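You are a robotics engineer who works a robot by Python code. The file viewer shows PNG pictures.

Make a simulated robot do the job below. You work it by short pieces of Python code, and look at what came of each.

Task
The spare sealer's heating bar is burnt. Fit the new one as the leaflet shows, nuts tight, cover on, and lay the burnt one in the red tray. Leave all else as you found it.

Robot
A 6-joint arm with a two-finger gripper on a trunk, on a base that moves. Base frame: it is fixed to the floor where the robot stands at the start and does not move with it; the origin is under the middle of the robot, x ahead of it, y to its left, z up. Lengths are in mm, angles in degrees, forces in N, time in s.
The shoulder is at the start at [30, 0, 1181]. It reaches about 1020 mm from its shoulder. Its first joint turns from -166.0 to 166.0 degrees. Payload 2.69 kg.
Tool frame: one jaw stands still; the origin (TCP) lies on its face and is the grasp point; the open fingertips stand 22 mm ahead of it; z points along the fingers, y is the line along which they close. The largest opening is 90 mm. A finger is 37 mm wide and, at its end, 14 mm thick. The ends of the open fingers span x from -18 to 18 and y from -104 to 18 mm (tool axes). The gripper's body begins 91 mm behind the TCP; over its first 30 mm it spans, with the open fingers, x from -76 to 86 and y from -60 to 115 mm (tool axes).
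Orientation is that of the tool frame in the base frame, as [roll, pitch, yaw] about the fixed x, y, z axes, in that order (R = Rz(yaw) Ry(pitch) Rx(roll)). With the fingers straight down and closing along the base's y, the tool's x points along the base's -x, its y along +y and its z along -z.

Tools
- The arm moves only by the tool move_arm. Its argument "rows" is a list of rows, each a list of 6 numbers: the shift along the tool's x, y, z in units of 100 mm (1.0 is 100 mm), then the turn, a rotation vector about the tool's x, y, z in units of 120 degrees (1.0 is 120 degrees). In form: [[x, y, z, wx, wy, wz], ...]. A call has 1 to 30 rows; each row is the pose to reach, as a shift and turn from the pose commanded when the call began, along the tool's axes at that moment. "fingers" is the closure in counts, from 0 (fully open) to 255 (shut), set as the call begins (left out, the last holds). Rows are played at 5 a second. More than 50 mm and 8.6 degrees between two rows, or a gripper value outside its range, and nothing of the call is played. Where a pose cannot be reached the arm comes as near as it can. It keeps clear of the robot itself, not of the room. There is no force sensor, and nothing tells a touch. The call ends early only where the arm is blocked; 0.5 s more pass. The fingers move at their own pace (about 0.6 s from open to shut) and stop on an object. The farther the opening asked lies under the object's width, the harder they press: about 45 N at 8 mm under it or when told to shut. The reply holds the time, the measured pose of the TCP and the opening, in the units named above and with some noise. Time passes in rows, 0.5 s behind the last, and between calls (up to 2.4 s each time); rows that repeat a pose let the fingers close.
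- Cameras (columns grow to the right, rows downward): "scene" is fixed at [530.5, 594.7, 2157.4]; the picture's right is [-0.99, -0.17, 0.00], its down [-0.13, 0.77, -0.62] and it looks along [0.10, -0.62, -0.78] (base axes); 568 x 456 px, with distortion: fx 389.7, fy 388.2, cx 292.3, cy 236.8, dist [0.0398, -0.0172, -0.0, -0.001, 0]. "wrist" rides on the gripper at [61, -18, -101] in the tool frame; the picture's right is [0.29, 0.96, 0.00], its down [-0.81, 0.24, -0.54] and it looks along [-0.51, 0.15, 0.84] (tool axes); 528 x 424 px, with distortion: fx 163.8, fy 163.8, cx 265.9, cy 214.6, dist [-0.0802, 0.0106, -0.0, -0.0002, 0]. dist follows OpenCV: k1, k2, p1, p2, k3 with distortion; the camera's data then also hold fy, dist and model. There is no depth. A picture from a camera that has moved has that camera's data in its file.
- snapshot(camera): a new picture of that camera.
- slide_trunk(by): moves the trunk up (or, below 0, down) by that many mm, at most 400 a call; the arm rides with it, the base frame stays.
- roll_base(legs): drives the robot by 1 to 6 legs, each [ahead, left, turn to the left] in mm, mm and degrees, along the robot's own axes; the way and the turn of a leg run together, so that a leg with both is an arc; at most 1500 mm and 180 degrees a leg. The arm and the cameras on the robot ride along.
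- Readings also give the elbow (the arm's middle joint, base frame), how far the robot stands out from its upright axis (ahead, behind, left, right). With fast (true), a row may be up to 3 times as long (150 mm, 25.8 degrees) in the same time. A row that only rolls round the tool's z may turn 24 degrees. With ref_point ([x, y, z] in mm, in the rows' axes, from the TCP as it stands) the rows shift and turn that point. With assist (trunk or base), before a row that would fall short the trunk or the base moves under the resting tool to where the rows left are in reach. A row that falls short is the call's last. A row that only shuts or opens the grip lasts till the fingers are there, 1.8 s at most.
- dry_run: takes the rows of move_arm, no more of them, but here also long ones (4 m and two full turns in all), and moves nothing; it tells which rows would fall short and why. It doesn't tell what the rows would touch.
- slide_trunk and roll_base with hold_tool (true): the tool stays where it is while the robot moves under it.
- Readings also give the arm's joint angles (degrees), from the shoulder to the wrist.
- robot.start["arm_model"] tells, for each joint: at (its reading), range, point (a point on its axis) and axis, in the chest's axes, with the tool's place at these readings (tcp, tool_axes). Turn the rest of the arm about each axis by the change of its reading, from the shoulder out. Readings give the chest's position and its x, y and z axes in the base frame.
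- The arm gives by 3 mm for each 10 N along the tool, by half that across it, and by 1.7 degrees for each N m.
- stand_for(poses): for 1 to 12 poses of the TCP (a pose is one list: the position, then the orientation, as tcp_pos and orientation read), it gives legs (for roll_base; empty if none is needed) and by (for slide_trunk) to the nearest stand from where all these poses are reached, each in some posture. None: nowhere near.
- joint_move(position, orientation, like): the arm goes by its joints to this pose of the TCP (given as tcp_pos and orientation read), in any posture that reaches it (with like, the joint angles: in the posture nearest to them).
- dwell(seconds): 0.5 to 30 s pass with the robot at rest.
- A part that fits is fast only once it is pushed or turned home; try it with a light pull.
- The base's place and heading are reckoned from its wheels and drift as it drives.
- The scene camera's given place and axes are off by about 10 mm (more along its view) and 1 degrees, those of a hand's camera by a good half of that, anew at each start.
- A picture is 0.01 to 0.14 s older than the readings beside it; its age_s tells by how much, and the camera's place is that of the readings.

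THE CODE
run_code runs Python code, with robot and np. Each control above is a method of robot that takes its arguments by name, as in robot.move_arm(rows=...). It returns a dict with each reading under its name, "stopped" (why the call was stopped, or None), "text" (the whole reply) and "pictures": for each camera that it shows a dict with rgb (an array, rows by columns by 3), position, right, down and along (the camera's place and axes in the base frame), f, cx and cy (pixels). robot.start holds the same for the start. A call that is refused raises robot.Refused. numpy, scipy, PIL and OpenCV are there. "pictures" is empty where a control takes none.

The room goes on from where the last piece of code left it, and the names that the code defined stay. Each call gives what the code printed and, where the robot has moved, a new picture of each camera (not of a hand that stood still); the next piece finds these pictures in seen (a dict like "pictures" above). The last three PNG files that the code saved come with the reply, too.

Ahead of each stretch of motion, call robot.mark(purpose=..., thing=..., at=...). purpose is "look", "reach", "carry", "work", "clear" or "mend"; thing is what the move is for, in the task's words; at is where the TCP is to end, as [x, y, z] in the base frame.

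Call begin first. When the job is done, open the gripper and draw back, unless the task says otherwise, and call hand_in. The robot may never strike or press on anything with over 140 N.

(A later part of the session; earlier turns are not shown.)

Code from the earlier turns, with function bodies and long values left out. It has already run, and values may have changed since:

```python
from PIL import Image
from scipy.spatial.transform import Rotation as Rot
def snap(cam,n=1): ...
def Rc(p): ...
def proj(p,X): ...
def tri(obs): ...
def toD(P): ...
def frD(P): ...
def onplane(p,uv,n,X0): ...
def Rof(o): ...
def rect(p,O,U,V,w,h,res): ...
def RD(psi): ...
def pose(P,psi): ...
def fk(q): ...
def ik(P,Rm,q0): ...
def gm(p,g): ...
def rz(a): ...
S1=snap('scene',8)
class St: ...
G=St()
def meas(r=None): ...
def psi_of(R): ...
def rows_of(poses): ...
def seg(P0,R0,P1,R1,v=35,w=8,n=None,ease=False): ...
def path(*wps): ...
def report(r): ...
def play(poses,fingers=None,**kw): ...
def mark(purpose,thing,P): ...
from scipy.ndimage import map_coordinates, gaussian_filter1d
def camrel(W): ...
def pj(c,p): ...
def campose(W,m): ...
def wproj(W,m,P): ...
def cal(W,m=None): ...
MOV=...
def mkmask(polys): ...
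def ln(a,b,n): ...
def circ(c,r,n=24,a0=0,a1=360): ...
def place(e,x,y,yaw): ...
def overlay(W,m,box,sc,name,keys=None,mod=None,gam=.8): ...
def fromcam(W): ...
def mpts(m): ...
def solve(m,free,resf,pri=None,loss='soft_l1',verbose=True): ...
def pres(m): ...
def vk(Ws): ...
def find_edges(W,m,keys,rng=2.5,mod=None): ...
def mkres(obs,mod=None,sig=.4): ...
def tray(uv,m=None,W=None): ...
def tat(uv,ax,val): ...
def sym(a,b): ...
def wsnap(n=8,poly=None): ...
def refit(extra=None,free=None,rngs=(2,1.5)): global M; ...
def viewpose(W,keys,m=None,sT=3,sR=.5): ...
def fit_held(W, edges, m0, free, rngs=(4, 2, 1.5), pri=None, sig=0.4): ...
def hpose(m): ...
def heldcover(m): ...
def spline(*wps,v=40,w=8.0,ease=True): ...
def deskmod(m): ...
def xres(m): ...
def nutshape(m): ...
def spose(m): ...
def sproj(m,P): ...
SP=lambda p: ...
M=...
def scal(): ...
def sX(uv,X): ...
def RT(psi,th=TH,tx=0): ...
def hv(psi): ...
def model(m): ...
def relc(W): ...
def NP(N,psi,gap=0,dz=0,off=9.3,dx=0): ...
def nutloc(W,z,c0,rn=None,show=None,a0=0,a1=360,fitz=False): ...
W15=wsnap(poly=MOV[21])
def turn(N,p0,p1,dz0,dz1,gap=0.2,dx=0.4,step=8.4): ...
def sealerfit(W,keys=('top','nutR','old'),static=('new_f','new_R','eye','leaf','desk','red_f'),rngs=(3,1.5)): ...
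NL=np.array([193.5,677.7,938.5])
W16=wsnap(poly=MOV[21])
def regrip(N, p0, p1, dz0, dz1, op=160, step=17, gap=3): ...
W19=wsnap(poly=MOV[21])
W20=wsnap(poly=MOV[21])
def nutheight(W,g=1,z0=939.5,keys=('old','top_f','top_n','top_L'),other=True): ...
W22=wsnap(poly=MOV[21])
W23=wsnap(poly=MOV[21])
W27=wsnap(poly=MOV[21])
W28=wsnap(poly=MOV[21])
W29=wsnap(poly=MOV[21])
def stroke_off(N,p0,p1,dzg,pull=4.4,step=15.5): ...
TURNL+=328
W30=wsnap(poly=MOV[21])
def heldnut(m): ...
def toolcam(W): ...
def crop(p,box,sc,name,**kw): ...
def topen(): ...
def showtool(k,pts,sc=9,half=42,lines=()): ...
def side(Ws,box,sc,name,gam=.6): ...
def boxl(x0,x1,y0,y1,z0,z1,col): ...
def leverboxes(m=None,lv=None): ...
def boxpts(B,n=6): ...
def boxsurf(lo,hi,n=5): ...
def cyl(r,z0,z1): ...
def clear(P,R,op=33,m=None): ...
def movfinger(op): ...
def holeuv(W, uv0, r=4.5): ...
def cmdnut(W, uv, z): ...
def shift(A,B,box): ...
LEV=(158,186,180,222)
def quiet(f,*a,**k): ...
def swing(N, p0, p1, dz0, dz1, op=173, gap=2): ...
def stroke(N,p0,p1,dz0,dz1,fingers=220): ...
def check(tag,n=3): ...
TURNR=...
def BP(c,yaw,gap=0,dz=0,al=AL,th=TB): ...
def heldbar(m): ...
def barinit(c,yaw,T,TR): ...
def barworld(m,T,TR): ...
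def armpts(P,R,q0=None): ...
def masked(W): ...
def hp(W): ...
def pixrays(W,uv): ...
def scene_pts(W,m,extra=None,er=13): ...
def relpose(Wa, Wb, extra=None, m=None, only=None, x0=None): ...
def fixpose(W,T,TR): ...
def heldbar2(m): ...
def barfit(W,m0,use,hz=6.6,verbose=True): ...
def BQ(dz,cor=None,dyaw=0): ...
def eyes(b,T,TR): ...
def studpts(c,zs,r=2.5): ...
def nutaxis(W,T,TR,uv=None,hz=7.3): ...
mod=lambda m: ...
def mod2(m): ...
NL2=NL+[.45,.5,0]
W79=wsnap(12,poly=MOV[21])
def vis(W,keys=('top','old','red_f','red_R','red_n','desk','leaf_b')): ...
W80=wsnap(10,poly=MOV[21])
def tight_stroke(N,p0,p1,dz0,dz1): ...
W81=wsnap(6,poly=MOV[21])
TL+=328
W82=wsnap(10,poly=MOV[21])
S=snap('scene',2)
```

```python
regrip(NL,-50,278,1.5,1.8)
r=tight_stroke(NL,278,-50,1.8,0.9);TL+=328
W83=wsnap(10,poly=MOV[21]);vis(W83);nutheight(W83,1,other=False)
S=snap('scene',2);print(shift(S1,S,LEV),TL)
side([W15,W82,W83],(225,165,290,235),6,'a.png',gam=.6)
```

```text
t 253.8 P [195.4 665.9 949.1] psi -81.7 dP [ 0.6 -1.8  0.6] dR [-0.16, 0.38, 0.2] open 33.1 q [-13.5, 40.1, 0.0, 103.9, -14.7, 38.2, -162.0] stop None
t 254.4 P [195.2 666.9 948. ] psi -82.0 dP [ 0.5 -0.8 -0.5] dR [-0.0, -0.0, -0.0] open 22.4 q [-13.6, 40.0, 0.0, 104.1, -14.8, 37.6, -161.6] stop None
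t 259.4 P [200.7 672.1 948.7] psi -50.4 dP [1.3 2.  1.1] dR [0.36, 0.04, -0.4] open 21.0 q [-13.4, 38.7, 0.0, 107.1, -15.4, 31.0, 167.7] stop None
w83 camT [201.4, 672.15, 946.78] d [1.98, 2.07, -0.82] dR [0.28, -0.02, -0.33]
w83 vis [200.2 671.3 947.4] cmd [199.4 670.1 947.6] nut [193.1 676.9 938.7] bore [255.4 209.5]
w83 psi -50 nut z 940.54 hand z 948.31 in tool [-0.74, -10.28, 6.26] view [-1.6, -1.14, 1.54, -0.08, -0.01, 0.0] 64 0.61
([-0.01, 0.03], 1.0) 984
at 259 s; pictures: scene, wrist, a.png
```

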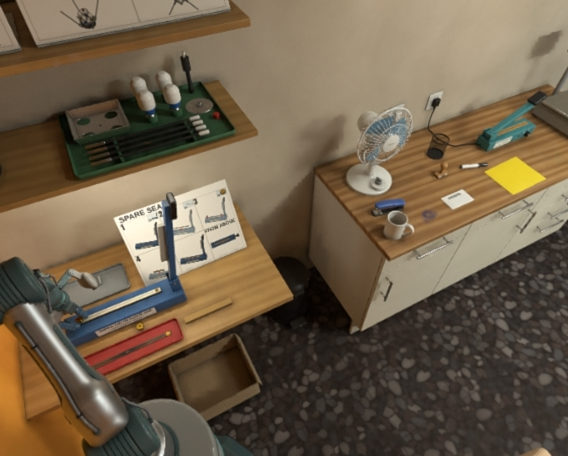

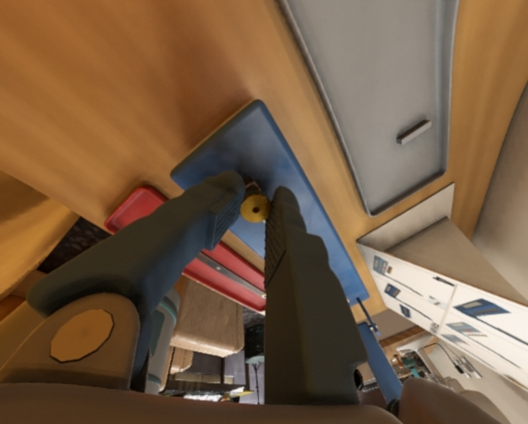

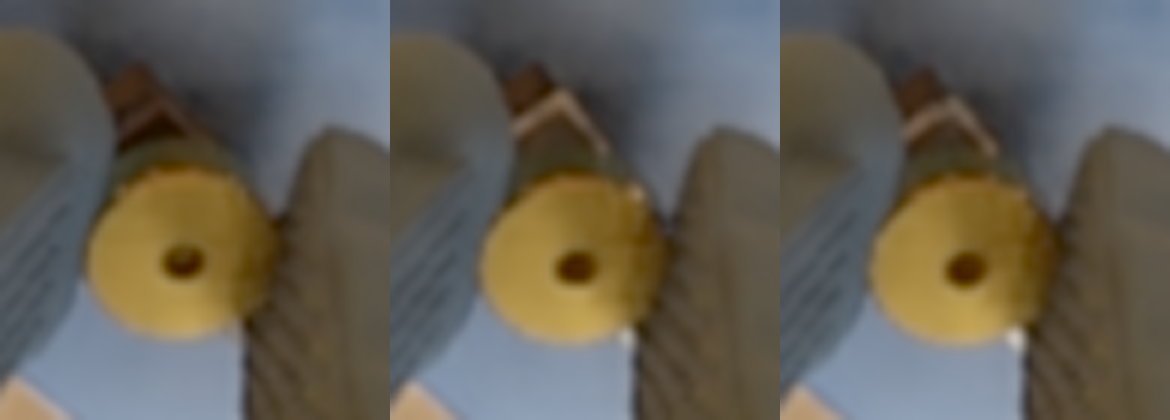

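```python
regrip(NL,-50,278,1.0,1.2)
r=tight_stroke(NL,278,-50,1.2,0.4);TL+=328
W84=wsnap(10,poly=MOV[21]);vis(W84);nutheight(W84,1,other=False)
S=snap('scene',2);print(shift(S1,S,LEV),TL)
side([W15,W83,W84],(225,165,290,235),6,'a.png',gam=.6)
```

```text
t 264.9 P [195.9 666.9 948.1] psi -82.1 dP [ 1.1 -0.8  0.2] dR [-0.2, -0.03, -0.1] open 33.5 q [-13.6, 40.1, 0.0, 104.1, -15.0, 37.6, -161.3] stop None
t 265.6 P [196.1 667.  947.1] psi -82.1 dP [ 1.3 -0.7 -0.8] dR [-0.11, 0.09, -0.1] open 22.6 q [-13.6, 40.2, 0.0, 104.0, -14.9, 37.7, -161.4] stop None
t 270.4 P [199.7 670.9 946.6] psi -50.1 dP [ 0.3  0.8 -0.5] dR [0.33, -0.24, 0.0] open 21.2 q [-13.3, 38.7, 0.0, 107.2, -15.5, 30.7, 167.4] stop None
w84 camT [201.11, 671.74, 947.07] d [1.7, 1.66, -0.03] dR [0.34, -0.11, 0.06]
w84 vis [200.1 671.2 946.5] cmd [199.4 670.1 947.1] nut [193.1 676.8 937.7] bore [255.5 209.4]
w84 psi -50 nut z 939.87 hand z 947.36 in tool [-0.53, -10.31, 5.97] view [-1.4, -0.89, 0.29, -0.09, -0.02, -0.09] 64 0.61
([-0.0, 0.03], 1.0) 1312
at 270 s; pictures: scene, wrist, a.png
```

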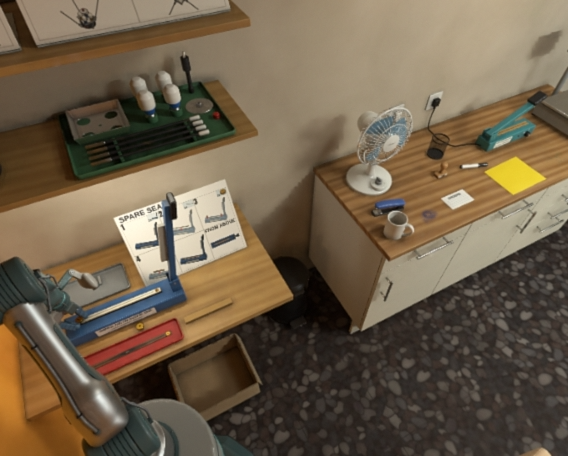

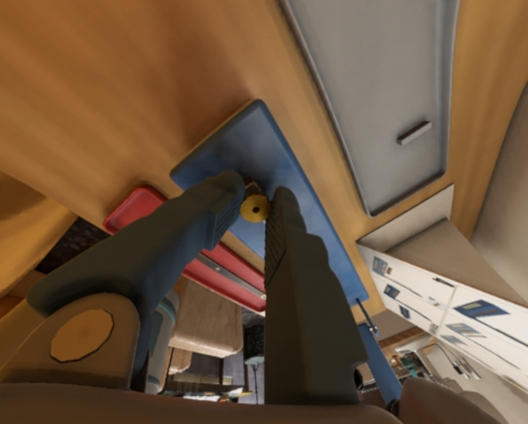

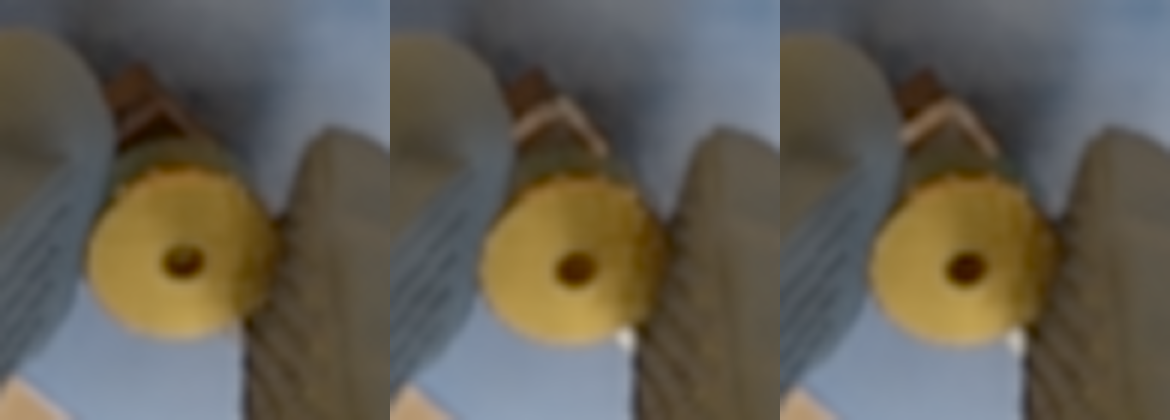

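```python
print(TURNL,TURNR)
def rimprof(W,rs=(10.2,11,11.8,12.6),hz=7.0,N=180):
    uv=holeuv(W,(255.5,208));o,d=tray(uv);c=o+d*(hz-o[2])/d[2];B=RT(0).T@RD(0)
    th=np.arange(N)*2*np.pi/N;Wt=fixpose(W,np.zeros(3),np.eye(3));g=np.log(W['rgb'][...,:2].mean(2)+5);out=[]
    for r_ in rs:
        X=c+r_*(np.cos(th)[:,None]*B[:,0]+np.sin(th)[:,None]*B[:,1]);q=wproj(Wt,M,X)
        out.append(map_coordinates(g,[q[:,1],q[:,0]],order=3))
    return np.array(out),th
names=[15,16,17,19,20,21,22,23,24,27,28,29,77,79,80,81,82,83,84]
rows=[]
for n in names:
    p,th=rimprof(globals()['W%d'%n],rs=np.arange(9,16,.35),N=360);p=p-gaussian_filter1d(p,9,axis=1,mode='wrap');rows+=[np.clip(128+p*900,0,255),np.zeros((2,360))]
Image.fromarray(np.vstack(rows).astype(np.uint8)).resize((1080,len(names)*22*3),Image.BICUBIC).save('a.png')
side([W16,W20,W23,W28],(235,185,277,228),7,'b.png',gam=.6)
print([(n,globals()['W%d'%n]['open']) for n in names])
```

```text
1634 1554
[(15, 22.5), (16, 22.5), (17, 22.5), (19, 21.1), (20, 21.1), (21, 21.0), (22, 22.1), (23, 20.6), (24, 20.6), (27, 22.3), (28, 21.4), (29, 21.4), (77, 21.6), (79, 21.6), (80, 21.6), (81, 22.4), (82, 21.4), (83, 21.0), (84, 21.2)]
at 270 s; pictures: a.png, b.png
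```

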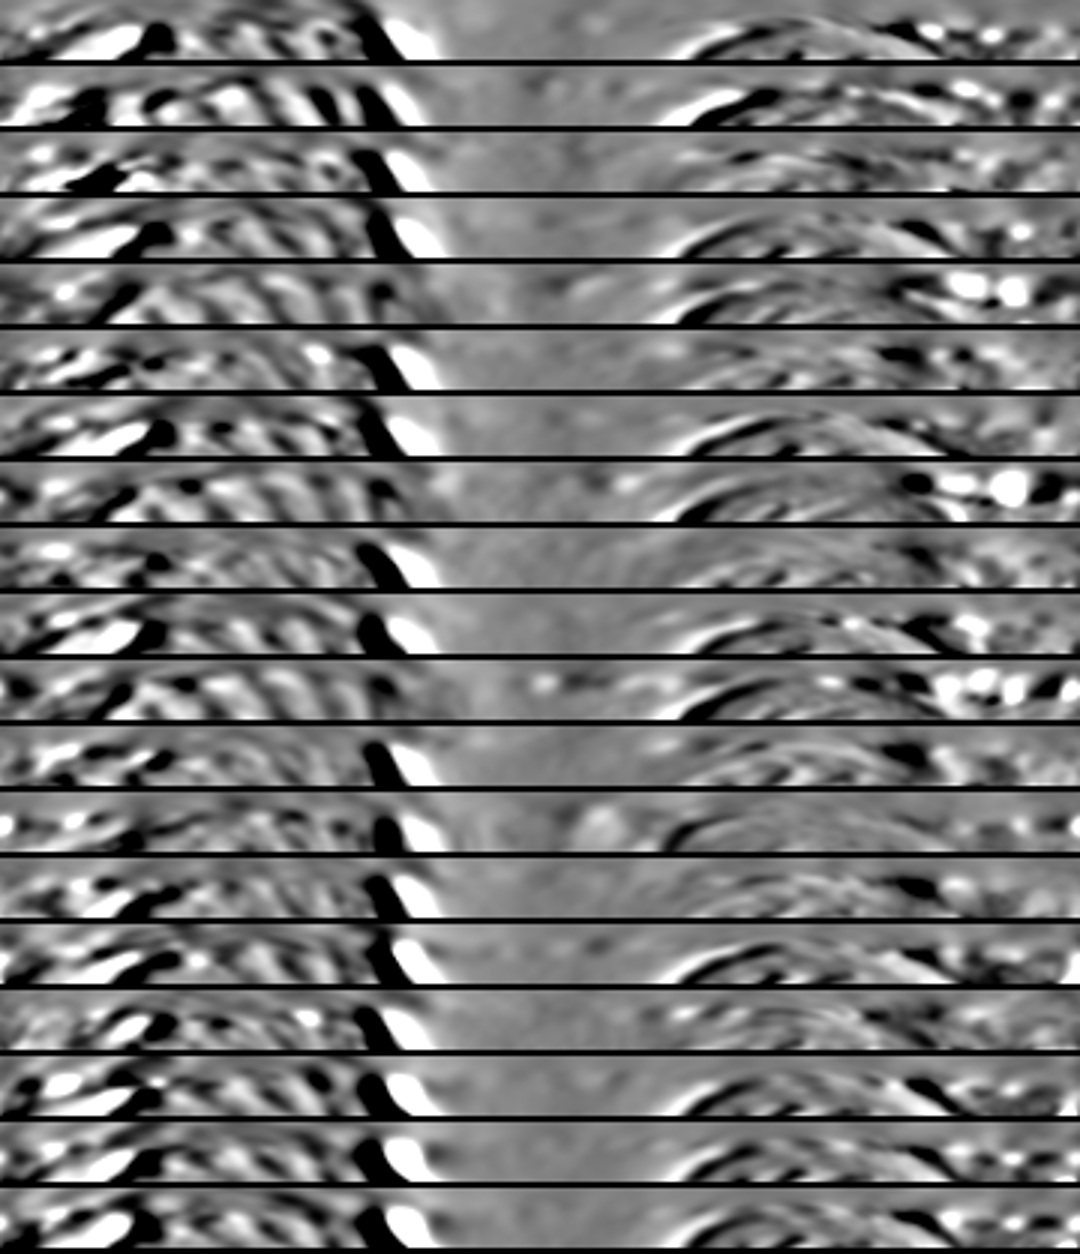

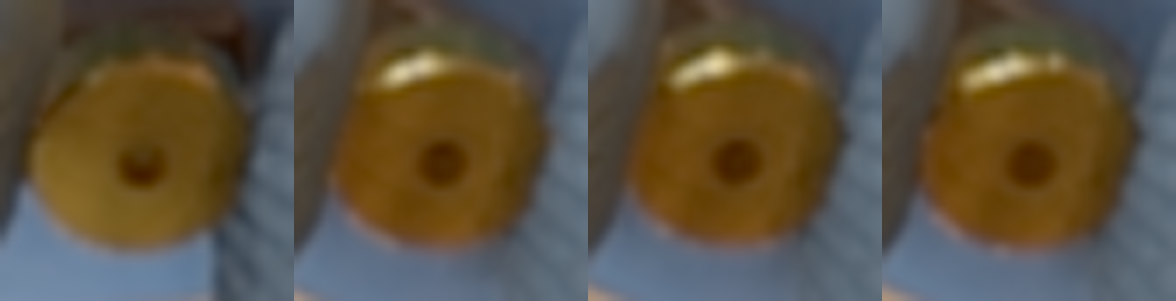

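```python
def regrip2(N,p0,p1,dz0,dz1,op=160,step=17,gap=3,cl=190,g1=1.0):
    n=int(np.ceil(abs(p1-p0)/step));sg=np.sign(p1-p0)
    ps=[NP(N,p0,.2,dz0,dx=.4),NP(N,p0,1,dz0+.3,dx=.4),NP(N,p0+sg*2,gap,dz0+1.5,dx=.4)]
    ps+=[NP(N,p0+sg*2+(p1-p0-sg*5)*t,gap,dz0+1.5+(dz1-dz0)*t,dx=.4) for t in np.arange(1,n+1)/n]
    ps+=[NP(N,p1-sg*.5,1.8,dz1+.4,dx=.4),NP(N,p1,g1,dz1,dx=.4)]
    play(ps,fingers=op,fast=True)
    return play([(G.P,G.R)],fingers=cl)
regrip2(NL,-50,278,.5,.7)
W85=wsnap(8,poly=MOV[23]);vis(W85);nutheight(W85,1,other=False)
side([W81,W85],(225,165,290,235),7,'a.png',gam=.6)
```

```text
t 276.3 P [196.2 666.2 948.6] psi -81.9 dP [ 1.4 -0.8  1.2] dR [0.06, 0.31, 0.1] open 33.0 q [-13.4, 40.2, 0.0, 104.0, -14.5, 37.8, -162.1] stop None
t 277.1 P [194.9 666.8 947.7] psi -82.0 dP [ 0.1 -0.2  0.3] dR [0.1, 0.01, -0.0] open 23.4 q [-13.6, 40.1, 0.0, 104.1, -14.8, 37.5, -161.5] stop None
w85 camT [195.39, 667.47, 947.78] d [0.56, 0.51, 0.38] dR [0.0, -0.02, 0.1]
w85 vis [193.8 667.6 947.1] cmd [194.8 667.  947.4] nut [191.7 677.6 938. ] bore [254.  207.8]
w85 psi -82 nut z 940.32 hand z 947.59 in tool [0.97, -11.26, 5.61] view [-1.63, -0.15, -0.19, 0.16, -0.37, -0.22] 116 0.67
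at 277 s; pictures: scene, wrist, a.png
```

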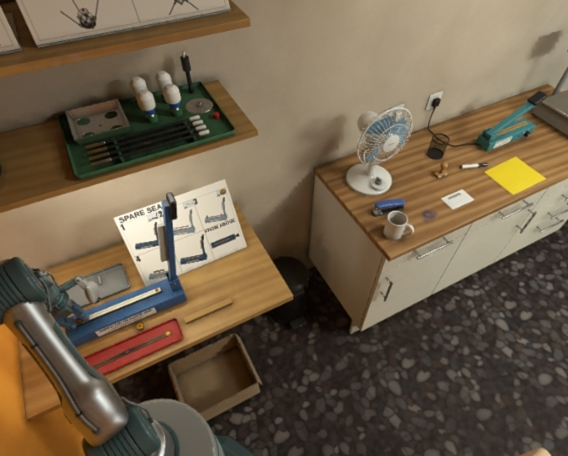

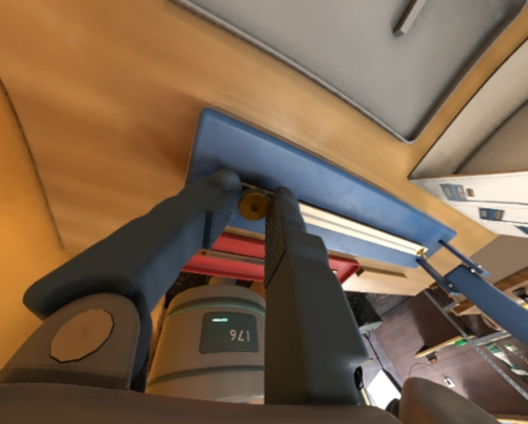

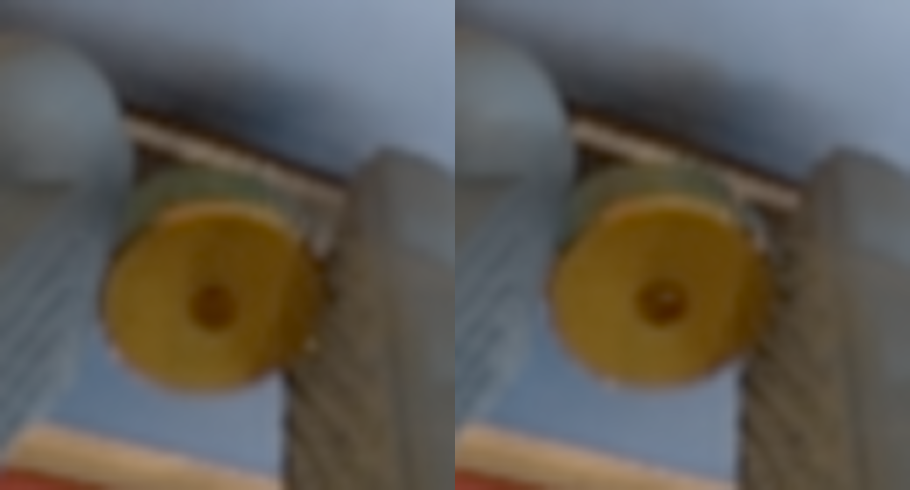

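```python
def probe(N,g=1,n=8):
    W=quiet(wsnap,n,poly=MOV[21]);S=snap('scene',2);sh_=shift(S1,S,LEV)[0]
    dR=np.degrees(Rot.from_matrix(W['TR']@G.R.T).as_rotvec());dRr=np.degrees(Rot.from_matrix(W['TRr']@G.R.T).as_rotvec())
    print(W['key'],'psi %.0f'%psi_of(G.R),'open',G.last['opening'],'windup cam %.2f read %.2f'%(dR[2],dRr[2]),'d',np.round(W['T']-G.P,1),'bore',np.round(holeuv(W,(255,208)),1),'lever',sh_,G.last['stopped'])
    return W,np.hypot(*sh_)<.4 and not G.last['stopped']
quiet(play,[(G.P,G.R),NP(NL,274,.7,.6,dx=.4)]+turn(NL,274,166,.6,.2,gap=.7,step=16)+[NP(NL,160,.7,.2,dx=.4)],fingers=196,fast=True)
WL=[];W,ok=probe(NL);WL.append(W);pc=160
for p1 in (135,110,85):
    if not ok: break
    quiet(play,turn(NL,pc,p1,.2,.2,gap=.7,step=8.4));pc=p1
    W,ok=probe(NL);WL.append(W)
side(WL,(235,185,277,228),7,'a.png',gam=.6)
for W in WL: nutheight(W,1,other=False)
```

```text
w86 psi 160 open 22.2 windup cam 0.07 read 0.10 d [ 2.  -0.   1.2] bore [254.8 209.1] lever [-0.03, 0.02] None
w87 psi 135 open 22.2 windup cam 0.26 read 0.20 d [0.6 0.8 0.9] bore [254.8 209. ] lever [-0.03, 0.01] None
w88 psi 110 open 22.2 windup cam -0.25 read -0.10 d [ 1.1 -0.   1.1] bore [254.9 208.8] lever [-0.03, 0.02] None
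w89 psi 85 open 22.4 windup cam -0.07 read -0.10 d [-0.2  1.9  1.5] bore [254.7 208.1] lever [-0.0, 0.01] None
w86 psi 160 nut z 939.33 hand z 947.97 in tool [-1.44, -11.11, 7.07] view [-1.93, -0.52, -0.14, -0.01, -0.46, 0.06] 54 1.23
w87 psi 135 nut z 939.19 hand z 947.01 in tool [-0.8, -11.47, 6.19] view [-0.86, -0.28, -0.8, -0.14, -0.56, -0.17] 73 1.15
w88 psi 110 nut z 938.87 hand z 947.33 in tool [-0.45, -10.76, 6.81] view [-0.67, 0.07, -0.68, 0.27, 0.11, 0.27] 57 0.58
w89 psi 85 nut z 938.00 hand z 946.43 in tool [-0.12, -11.65, 6.64] view [0.83, -0.97, -1.98, 0.29, -0.49, -0.19] 71 1.3
at 282 s; pictures: scene, wrist, a.png
```

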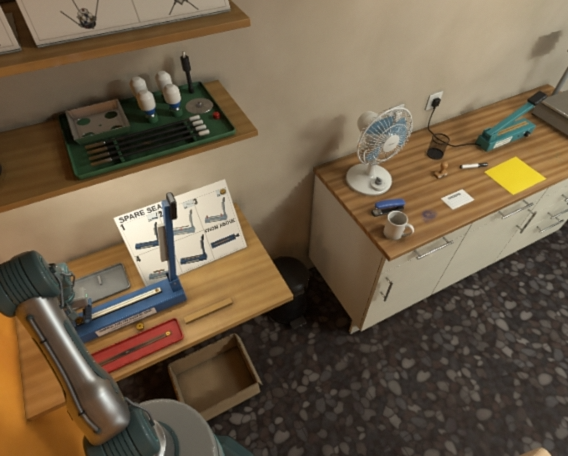

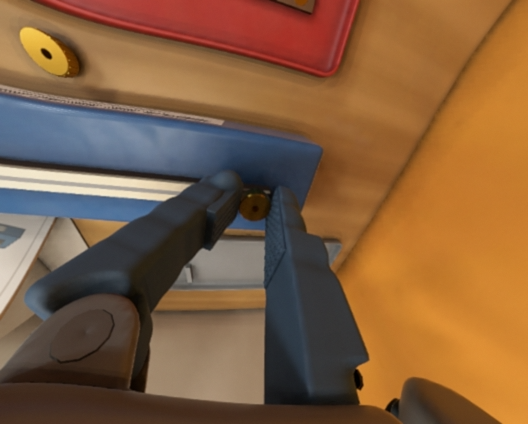

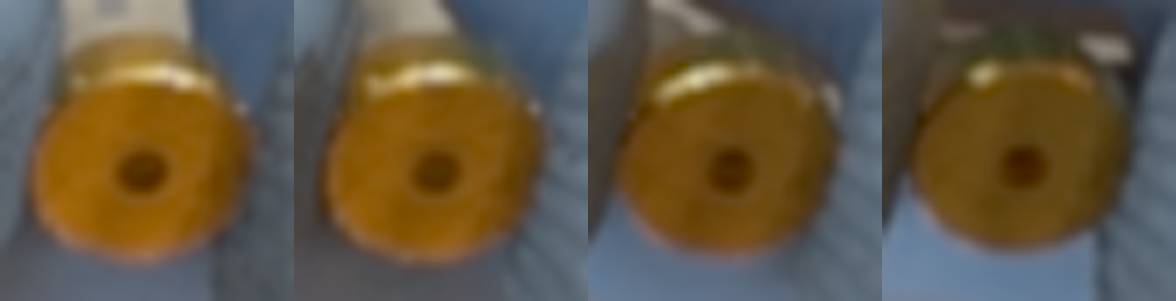

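```python
for p1 in (60,35):
    if not ok: break
    quiet(play,turn(NL,pc,p1,.2,.2,gap=.7,step=8.4));pc=p1
    W,ok=probe(NL,n=12);WL.append(W)
side(WL[-4:],(235,185,277,228),7,'a.png',gam=.6)
rows=[]
for W in WL:
    p,th=rimprof(W,rs=np.arange(9,15,.25),N=360);p=np.roll(p,90,1);p=p-gaussian_filter1d(p,7,axis=1,mode='wrap');rows+=[np.clip(128+p*900,0,255),np.zeros((2,360))]
Image.fromarray(np.vstack(rows).astype(np.uint8)).resize((1440,len(WL)*26*4),Image.BICUBIC).save('b.png')
```

```text
w90 psi 60 open 23.0 windup cam -0.14 read -0.10 d [1.3 0.  0.2] bore [254.9 207.3] lever [-0.01, 0.0] None
w91 psi 35 open 23.0 windup cam -0.08 read -0.00 d [1.8 0.5 1.4] bore [255.  207.8] lever [-0.0, 0.02] None
at 284 s; pictures: scene, wrist, a.png, b.png
```

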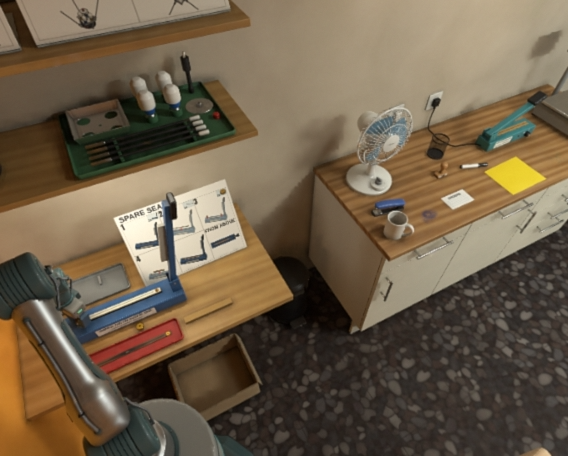

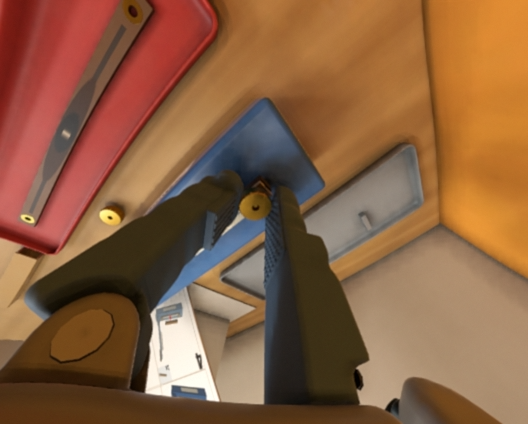

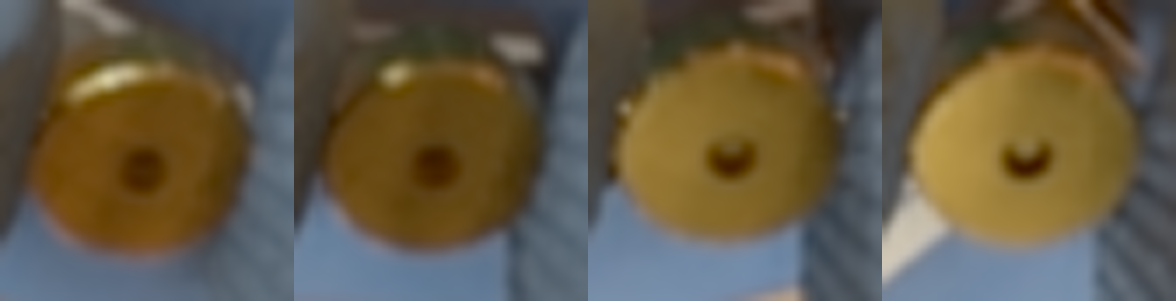

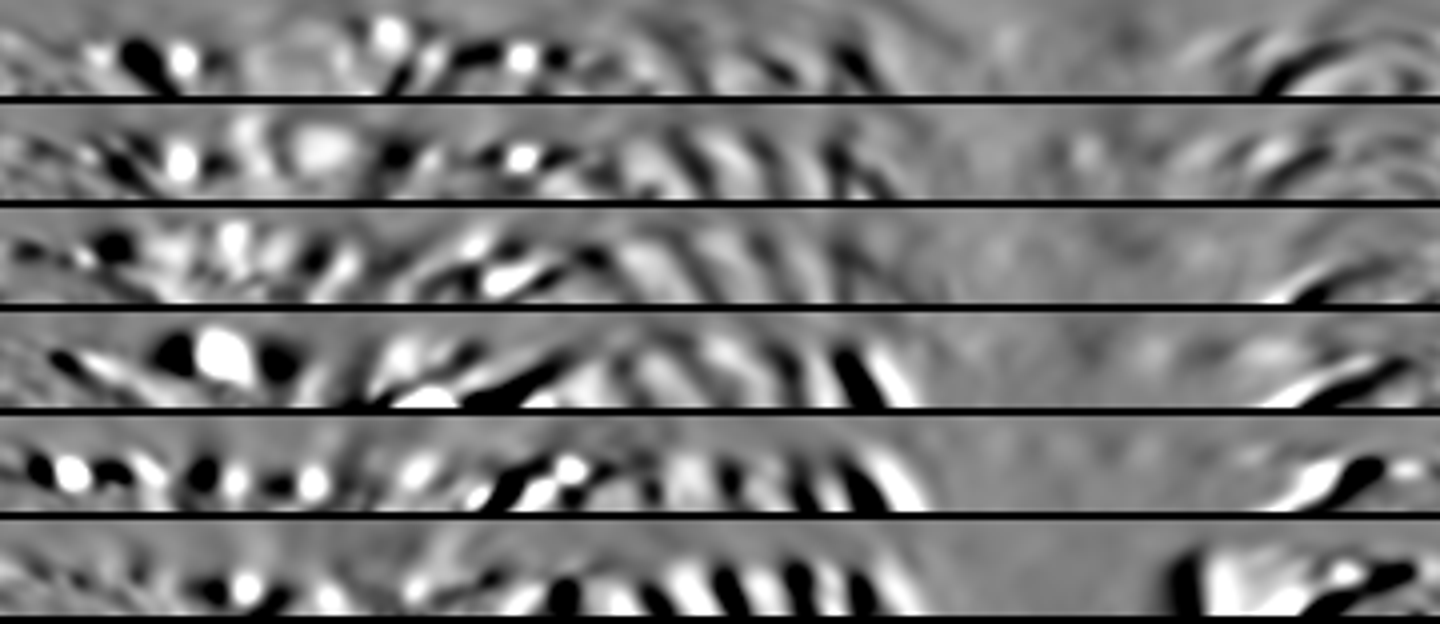

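```python
quiet(play,[NP(NL,35,.2,.2,dx=.4),NP(NL,35,.2,.2,dx=.4),NP(NL,31,.2,.2,dx=.4),NP(NL,27,.2,.2,dx=.4)],fingers=220);pc=27
W,ok=probe(NL,n=12);WL.append(W)
def rims(Ws,name):
    rows=[]
    for W in Ws:
        p,th=rimprof(W,rs=np.arange(9,15,.25),N=360);p=np.roll(p,90,1)[:,:200];p=p-gaussian_filter1d(p,7,axis=1,mode='nearest');rows+=[np.clip(128+p*900,0,255),np.zeros((2,200))]
    Image.fromarray(np.vstack(rows).astype(np.uint8)).resize((1200,len(Ws)*26*4),Image.BICUBIC).save(name)
side(WL[-3:],(235,185,277,228),9,'a.png',gam=.8);rims(WL[-3:],'b.png')
```

```text
w92 psi 27 open 21.7 windup cam 0.28 read 0.30 d [ 2.  -0.2  0.4] bore [255.8 207.8] lever [-0.01, 0.01] None
at 286 s; pictures: scene, wrist, a.png, b.png
```

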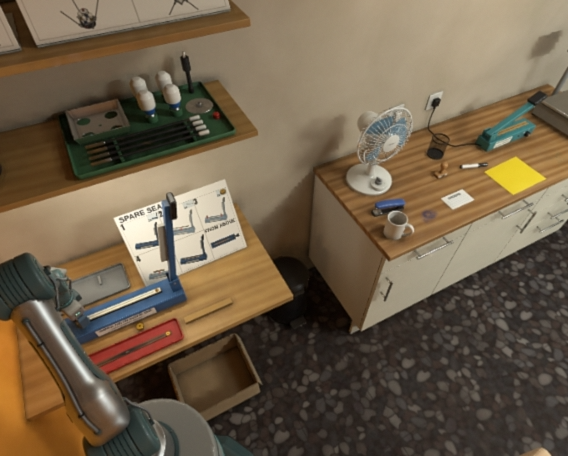

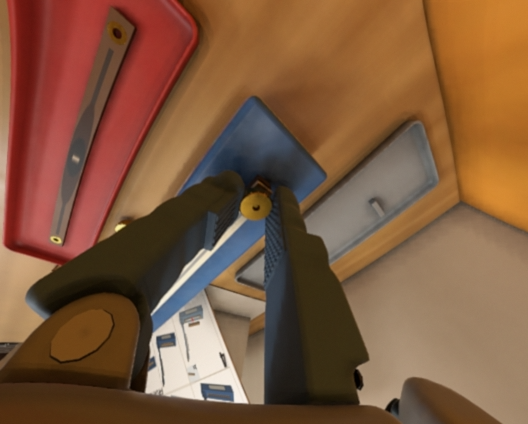

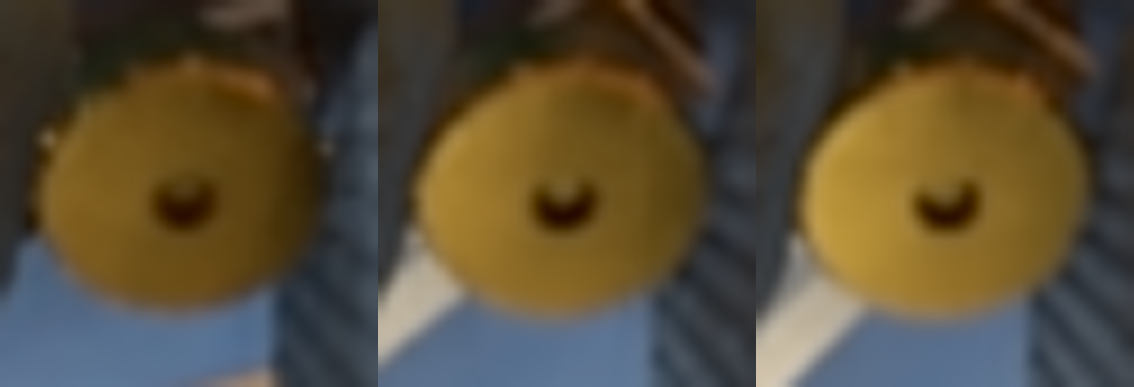

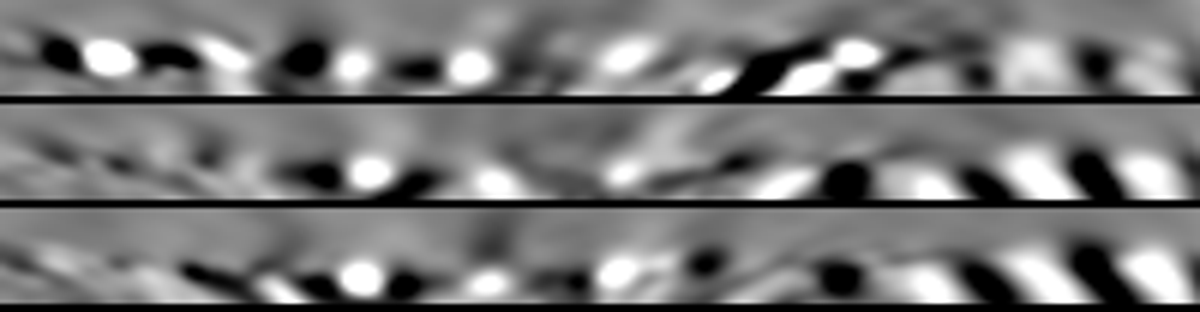

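```python
for p1 in (17,7):
    if not ok: break
    quiet(play,turn(NL,pc,p1,.2,.2,gap=.2,step=5.1));pc=p1
    W,ok=probe(NL,n=12);WL.append(W)
side(WL[-3:],(235,185,277,228),9,'a.png',gam=.8);rims(WL[-4:],'b.png')
```

```text
w93 psi 17 open 21.7 windup cam 0.10 read 0.20 d [0.9 0.6 0. ] bore [255.7 207.8] lever [-0.01, 0.01] None
w94 psi 7 open 21.7 windup cam 0.09 read -0.00 d [ 2.2 -0.2  0.6] bore [255.7 207.8] lever [-0.01, 0.0] None
at 287 s; pictures: scene, wrist, a.png, b.png
```

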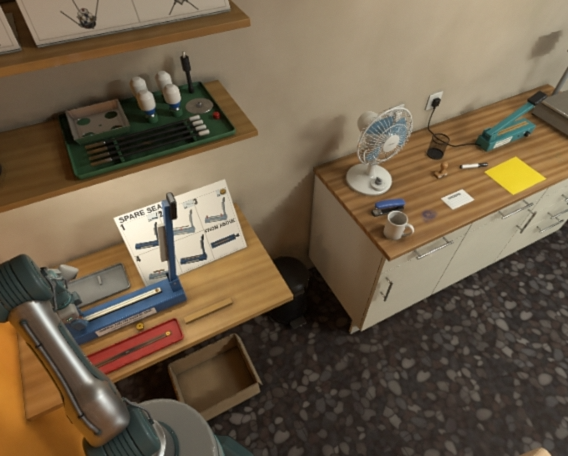

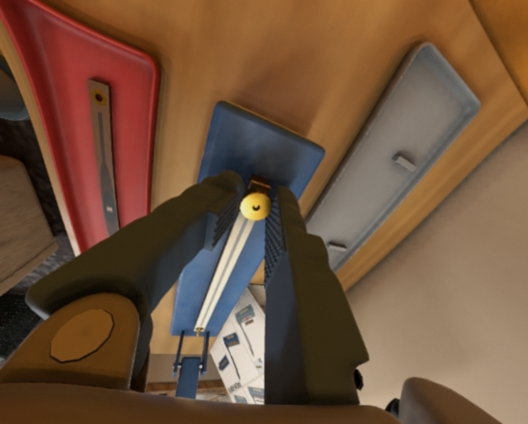

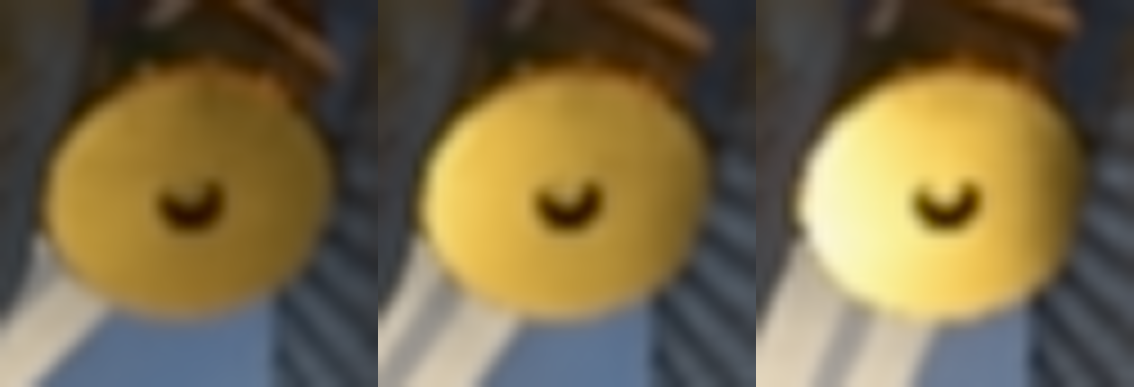

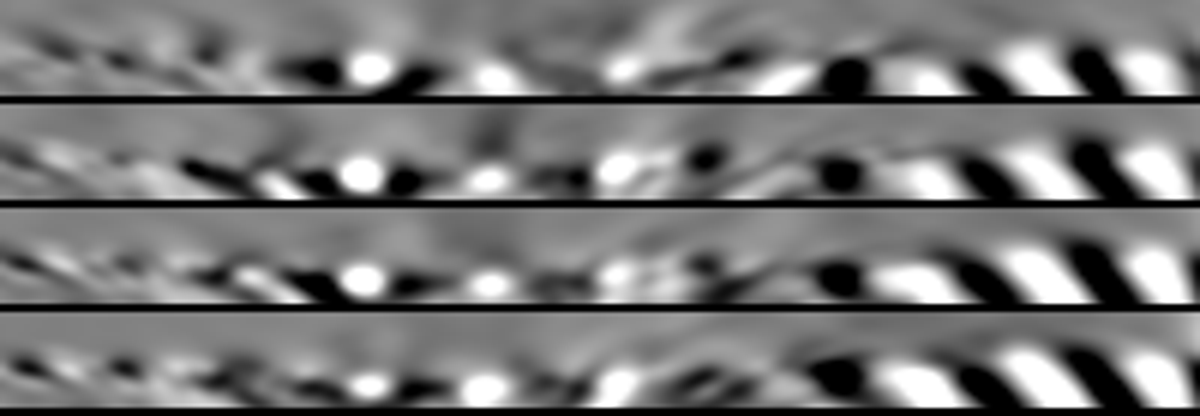

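```python
for p1 in (-7,-21):
    if not ok: break
    quiet(play,turn(NL,pc,p1,.2,.2,gap=.2,step=7.1));pc=p1
    W,ok=probe(NL,n=12);WL.append(W)
    if abs(W['open']-21.7)>.25: break
side(WL[-3:],(235,185,277,228),9,'a.png',gam=1);rims(WL[-4:],'b.png')
```

```text
w95 psi -7 open 21.7 windup cam 0.44 read 0.40 d [ 1.8 -0.4  0.7] bore [255.9 207.9] lever [-0.03, 0.02] None
w96 psi -21 open 21.7 windup cam 0.33 read 0.30 d [ 1.5 -0.8 -0.4] bore [255.7 207.2] lever [-0.0, 0.02] None
at 289 s; pictures: scene, wrist, a.png, b.png
```

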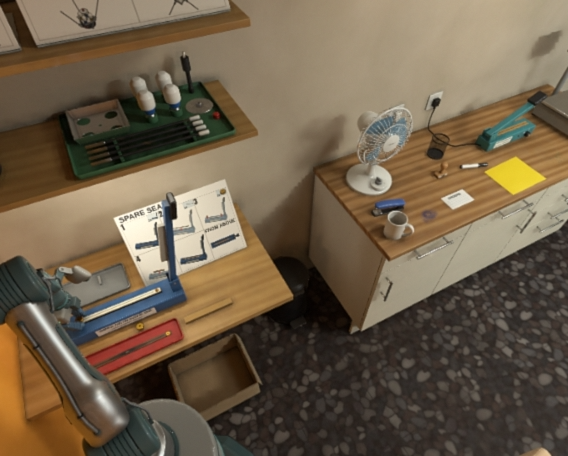

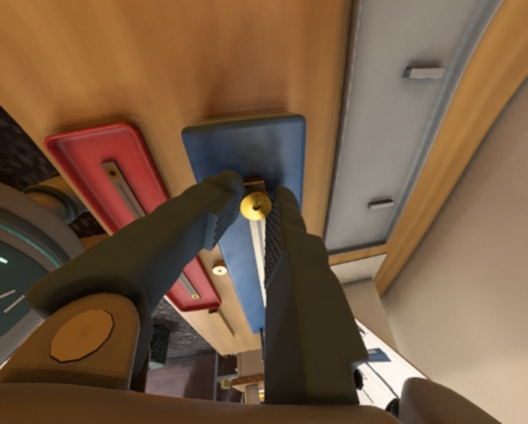

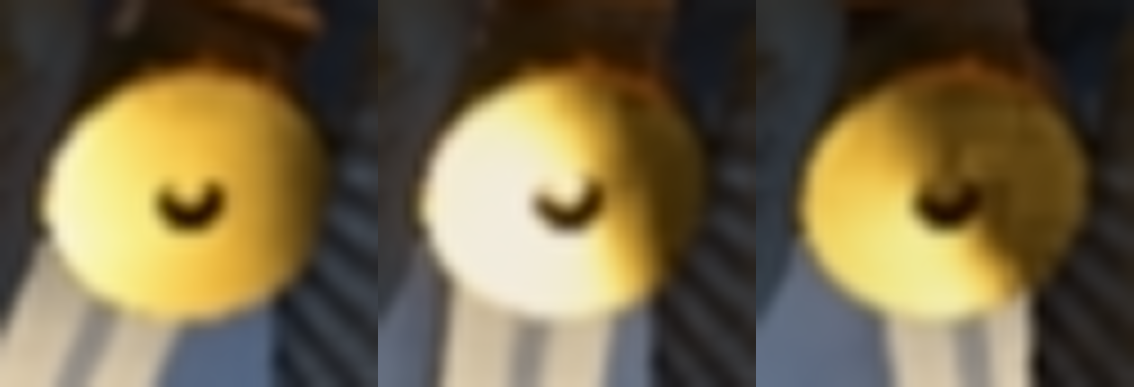

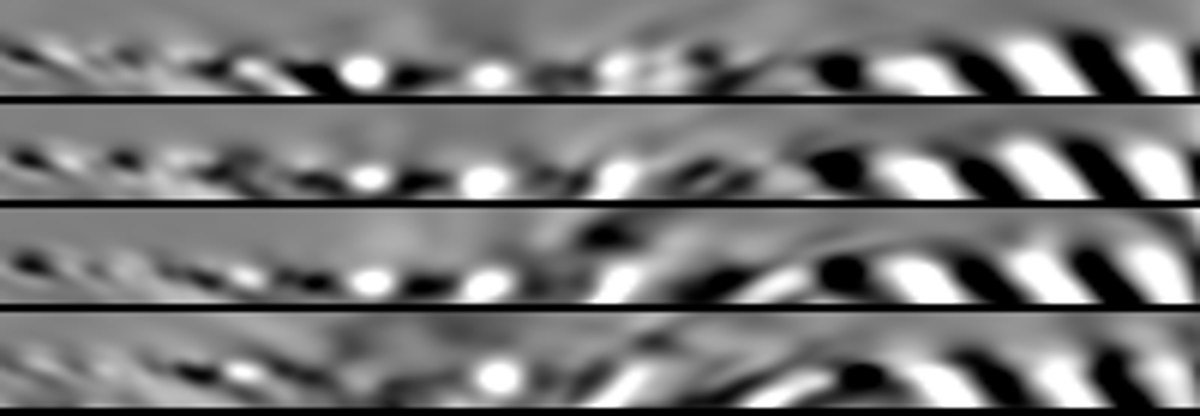

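```python
for p1 in (-35,-50):
    if not ok: break
    quiet(play,turn(NL,pc,p1,.2,.2,gap=.2,step=7.6));pc=p1
    W,ok=probe(NL,n=16);WL.append(W)
    if abs(W['open']-21.7)>.25: break
side([W15,W84]+WL[-2:],(235,172,277,228),7,'a.png',gam=.8);rims(WL[-4:],'b.png')
nutheight(W,1,other=False);vis(W)
```

```text
w97 psi -35 open 21.7 windup cam 0.51 read 0.50 d [1.  0.6 0. ] bore [255.7 207.4] lever [-0.01, 0.02] None
w98 psi -50 open 21.7 windup cam 0.01 read 0.10 d [-0.4 -0.8  0. ] bore [255.8 207.2] lever [-0.01, 0.02] None
w98 psi -50 nut z 939.76 hand z 947.65 in tool [1.23, -10.52, 6.35] view [-0.5, 0.37, 0.71, -0.09, -0.1, 0.16] 64 0.56
w98 vis [199.  670.  946.7] cmd [199.4 670.1 946.9] nut [193.1 677.  937.9] bore [255.8 207.2]
at 291 s; pictures: scene, wrist, a.png, b.png
```

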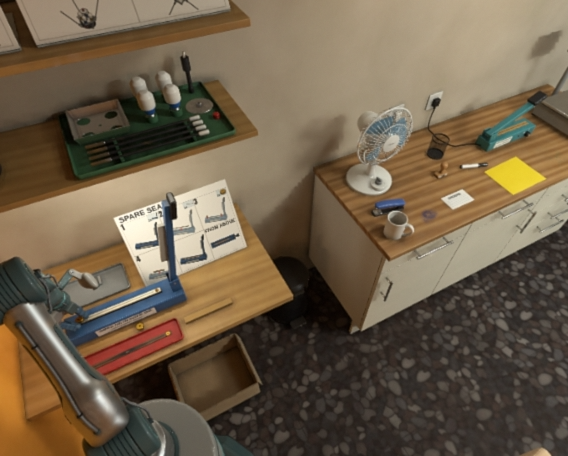

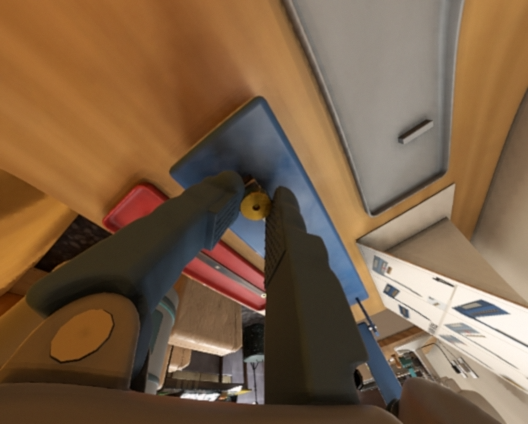

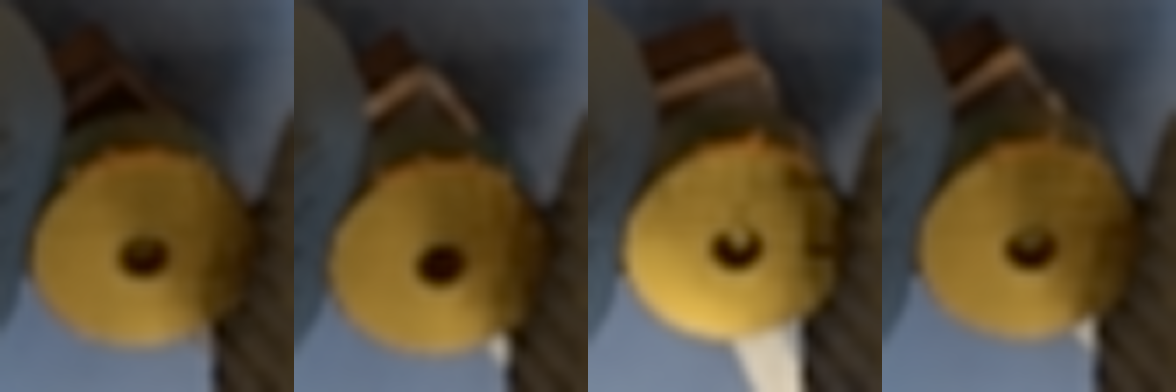

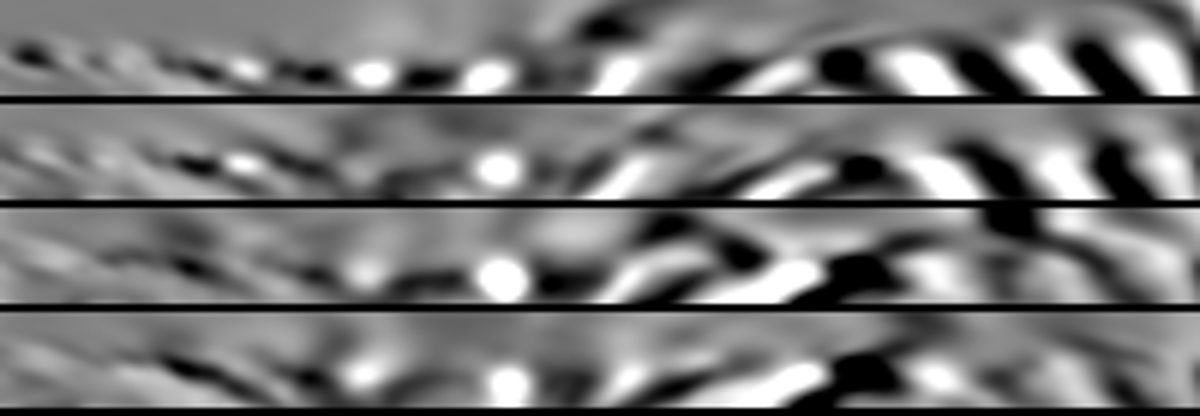

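```python
nm2=np.array([[232,165],[282,165],[282,230],[232,230]])
Aref=fixpose(W84,np.array([200.1,671.2,947.0]),W84['TR'])
res={}
for n,W in [(15,W15),(19,W19),(22,W22),(27,W27),(80,W80),(82,W82),(83,W83),(84,W84),(98,WL[-1])]:
    T,TR=quiet(relpose,Aref,W,nm2) if n!=84 else (Aref['T'],Aref['TR'])
    uv=holeuv(W,(255.5,208));o,d=tray(uv);o=T+TR@o;d=TR@d
    # rim of the top as well
    Wf=fixpose(W,T,TR);mod=lambda m:dict(n=circ([m['ux'],m['uy'],m['uz']],M['rn'],72))
    c=quiet(nutloc,Wf,938.5,(o+d*(938.5-o[2])/d[2]));
    X=o+d*(938.5-o[2])/d[2];h=d[:2]/np.linalg.norm(d[:2]);tn=np.linalg.norm(d[:2])/-d[2]
    res[n]=(X,c,h,tn)
X0,c0,h,tn=res[84]
for n,(X,c,_,_) in res.items(): print(n,'bore dz %.2f side %.2f | rim dz %.2f side %.2f'%((X-X0)[:2]@h/tn,np.cross(h,(X-X0)[:2]),(c-c0)[:2]@h/tn,np.cross(h,(c-c0)[:2])))
side([W15,W19,W83,W84,WL[-1]],(247,200,264,217),14,'a.png',gam=.6)
```

```text
15 bore dz 0.21 side 0.19 | rim dz 0.12 side 0.16
19 bore dz 1.02 side 0.10 | rim dz 0.88 side 0.12
22 bore dz 1.70 side 0.00 | rim dz 1.72 side -0.05
27 bore dz 2.40 side -0.02 | rim dz 2.34 side -0.25
80 bore dz 2.05 side -0.02 | rim dz 1.86 side 0.03
82 bore dz 1.58 side 0.09 | rim dz 1.52 side -0.06
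83 bore dz 0.94 side -0.03 | rim dz 0.68 side -0.16
84 bore dz 0.00 side 0.00 | rim dz 0.00 side 0.00
98 bore dz -0.30 side -0.00 | rim dz -0.37 side 0.23
at 291 s; pictures: a.png
```

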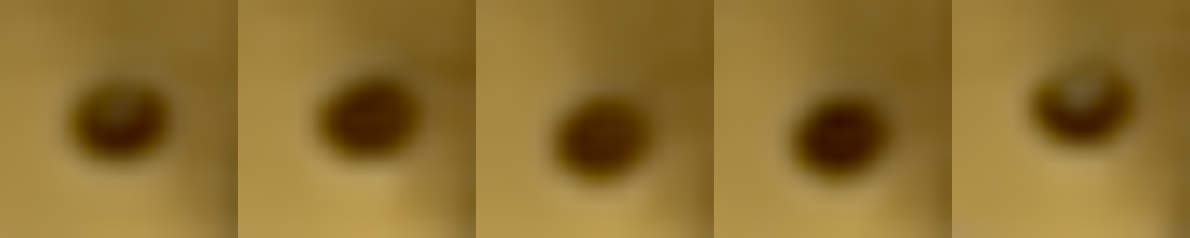

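```python
quiet(regrip2,NL,-50,55,.2,.2,cl=220,g1=.2);pc=55
W,ok=probe(NL,n=12);WL.append(W)
for p1 in (43,31):
    if not ok: break
    quiet(play,turn(NL,pc,p1,.2,.2,gap=.2,step=6.1));pc=p1
    W,ok=probe(NL,n=12);WL.append(W)
side(WL[-3:],(235,185,277,228),9,'a.png',gam=.8);rims(WL[-3:],'b.png')
```

```text
w99 psi 55 open 21.9 windup cam 0.21 read 0.20 d [2.1 0.6 0.2] bore [255.8 207.3] lever [-0.03, 0.02] None
w100 psi 43 open 20.6 windup cam 0.48 read 0.40 d [ 2.4 -0.7  0.4] bore [256.  207.6] lever [-0.0, 0.01] None
w101 psi 31 open 21.2 windup cam 0.59 read 0.50 d [1.2 0.4 1.4] bore [256.  207.6] lever [-0.03, 0.01] None
at 296 s; pictures: scene, wrist, a.png, b.png
```

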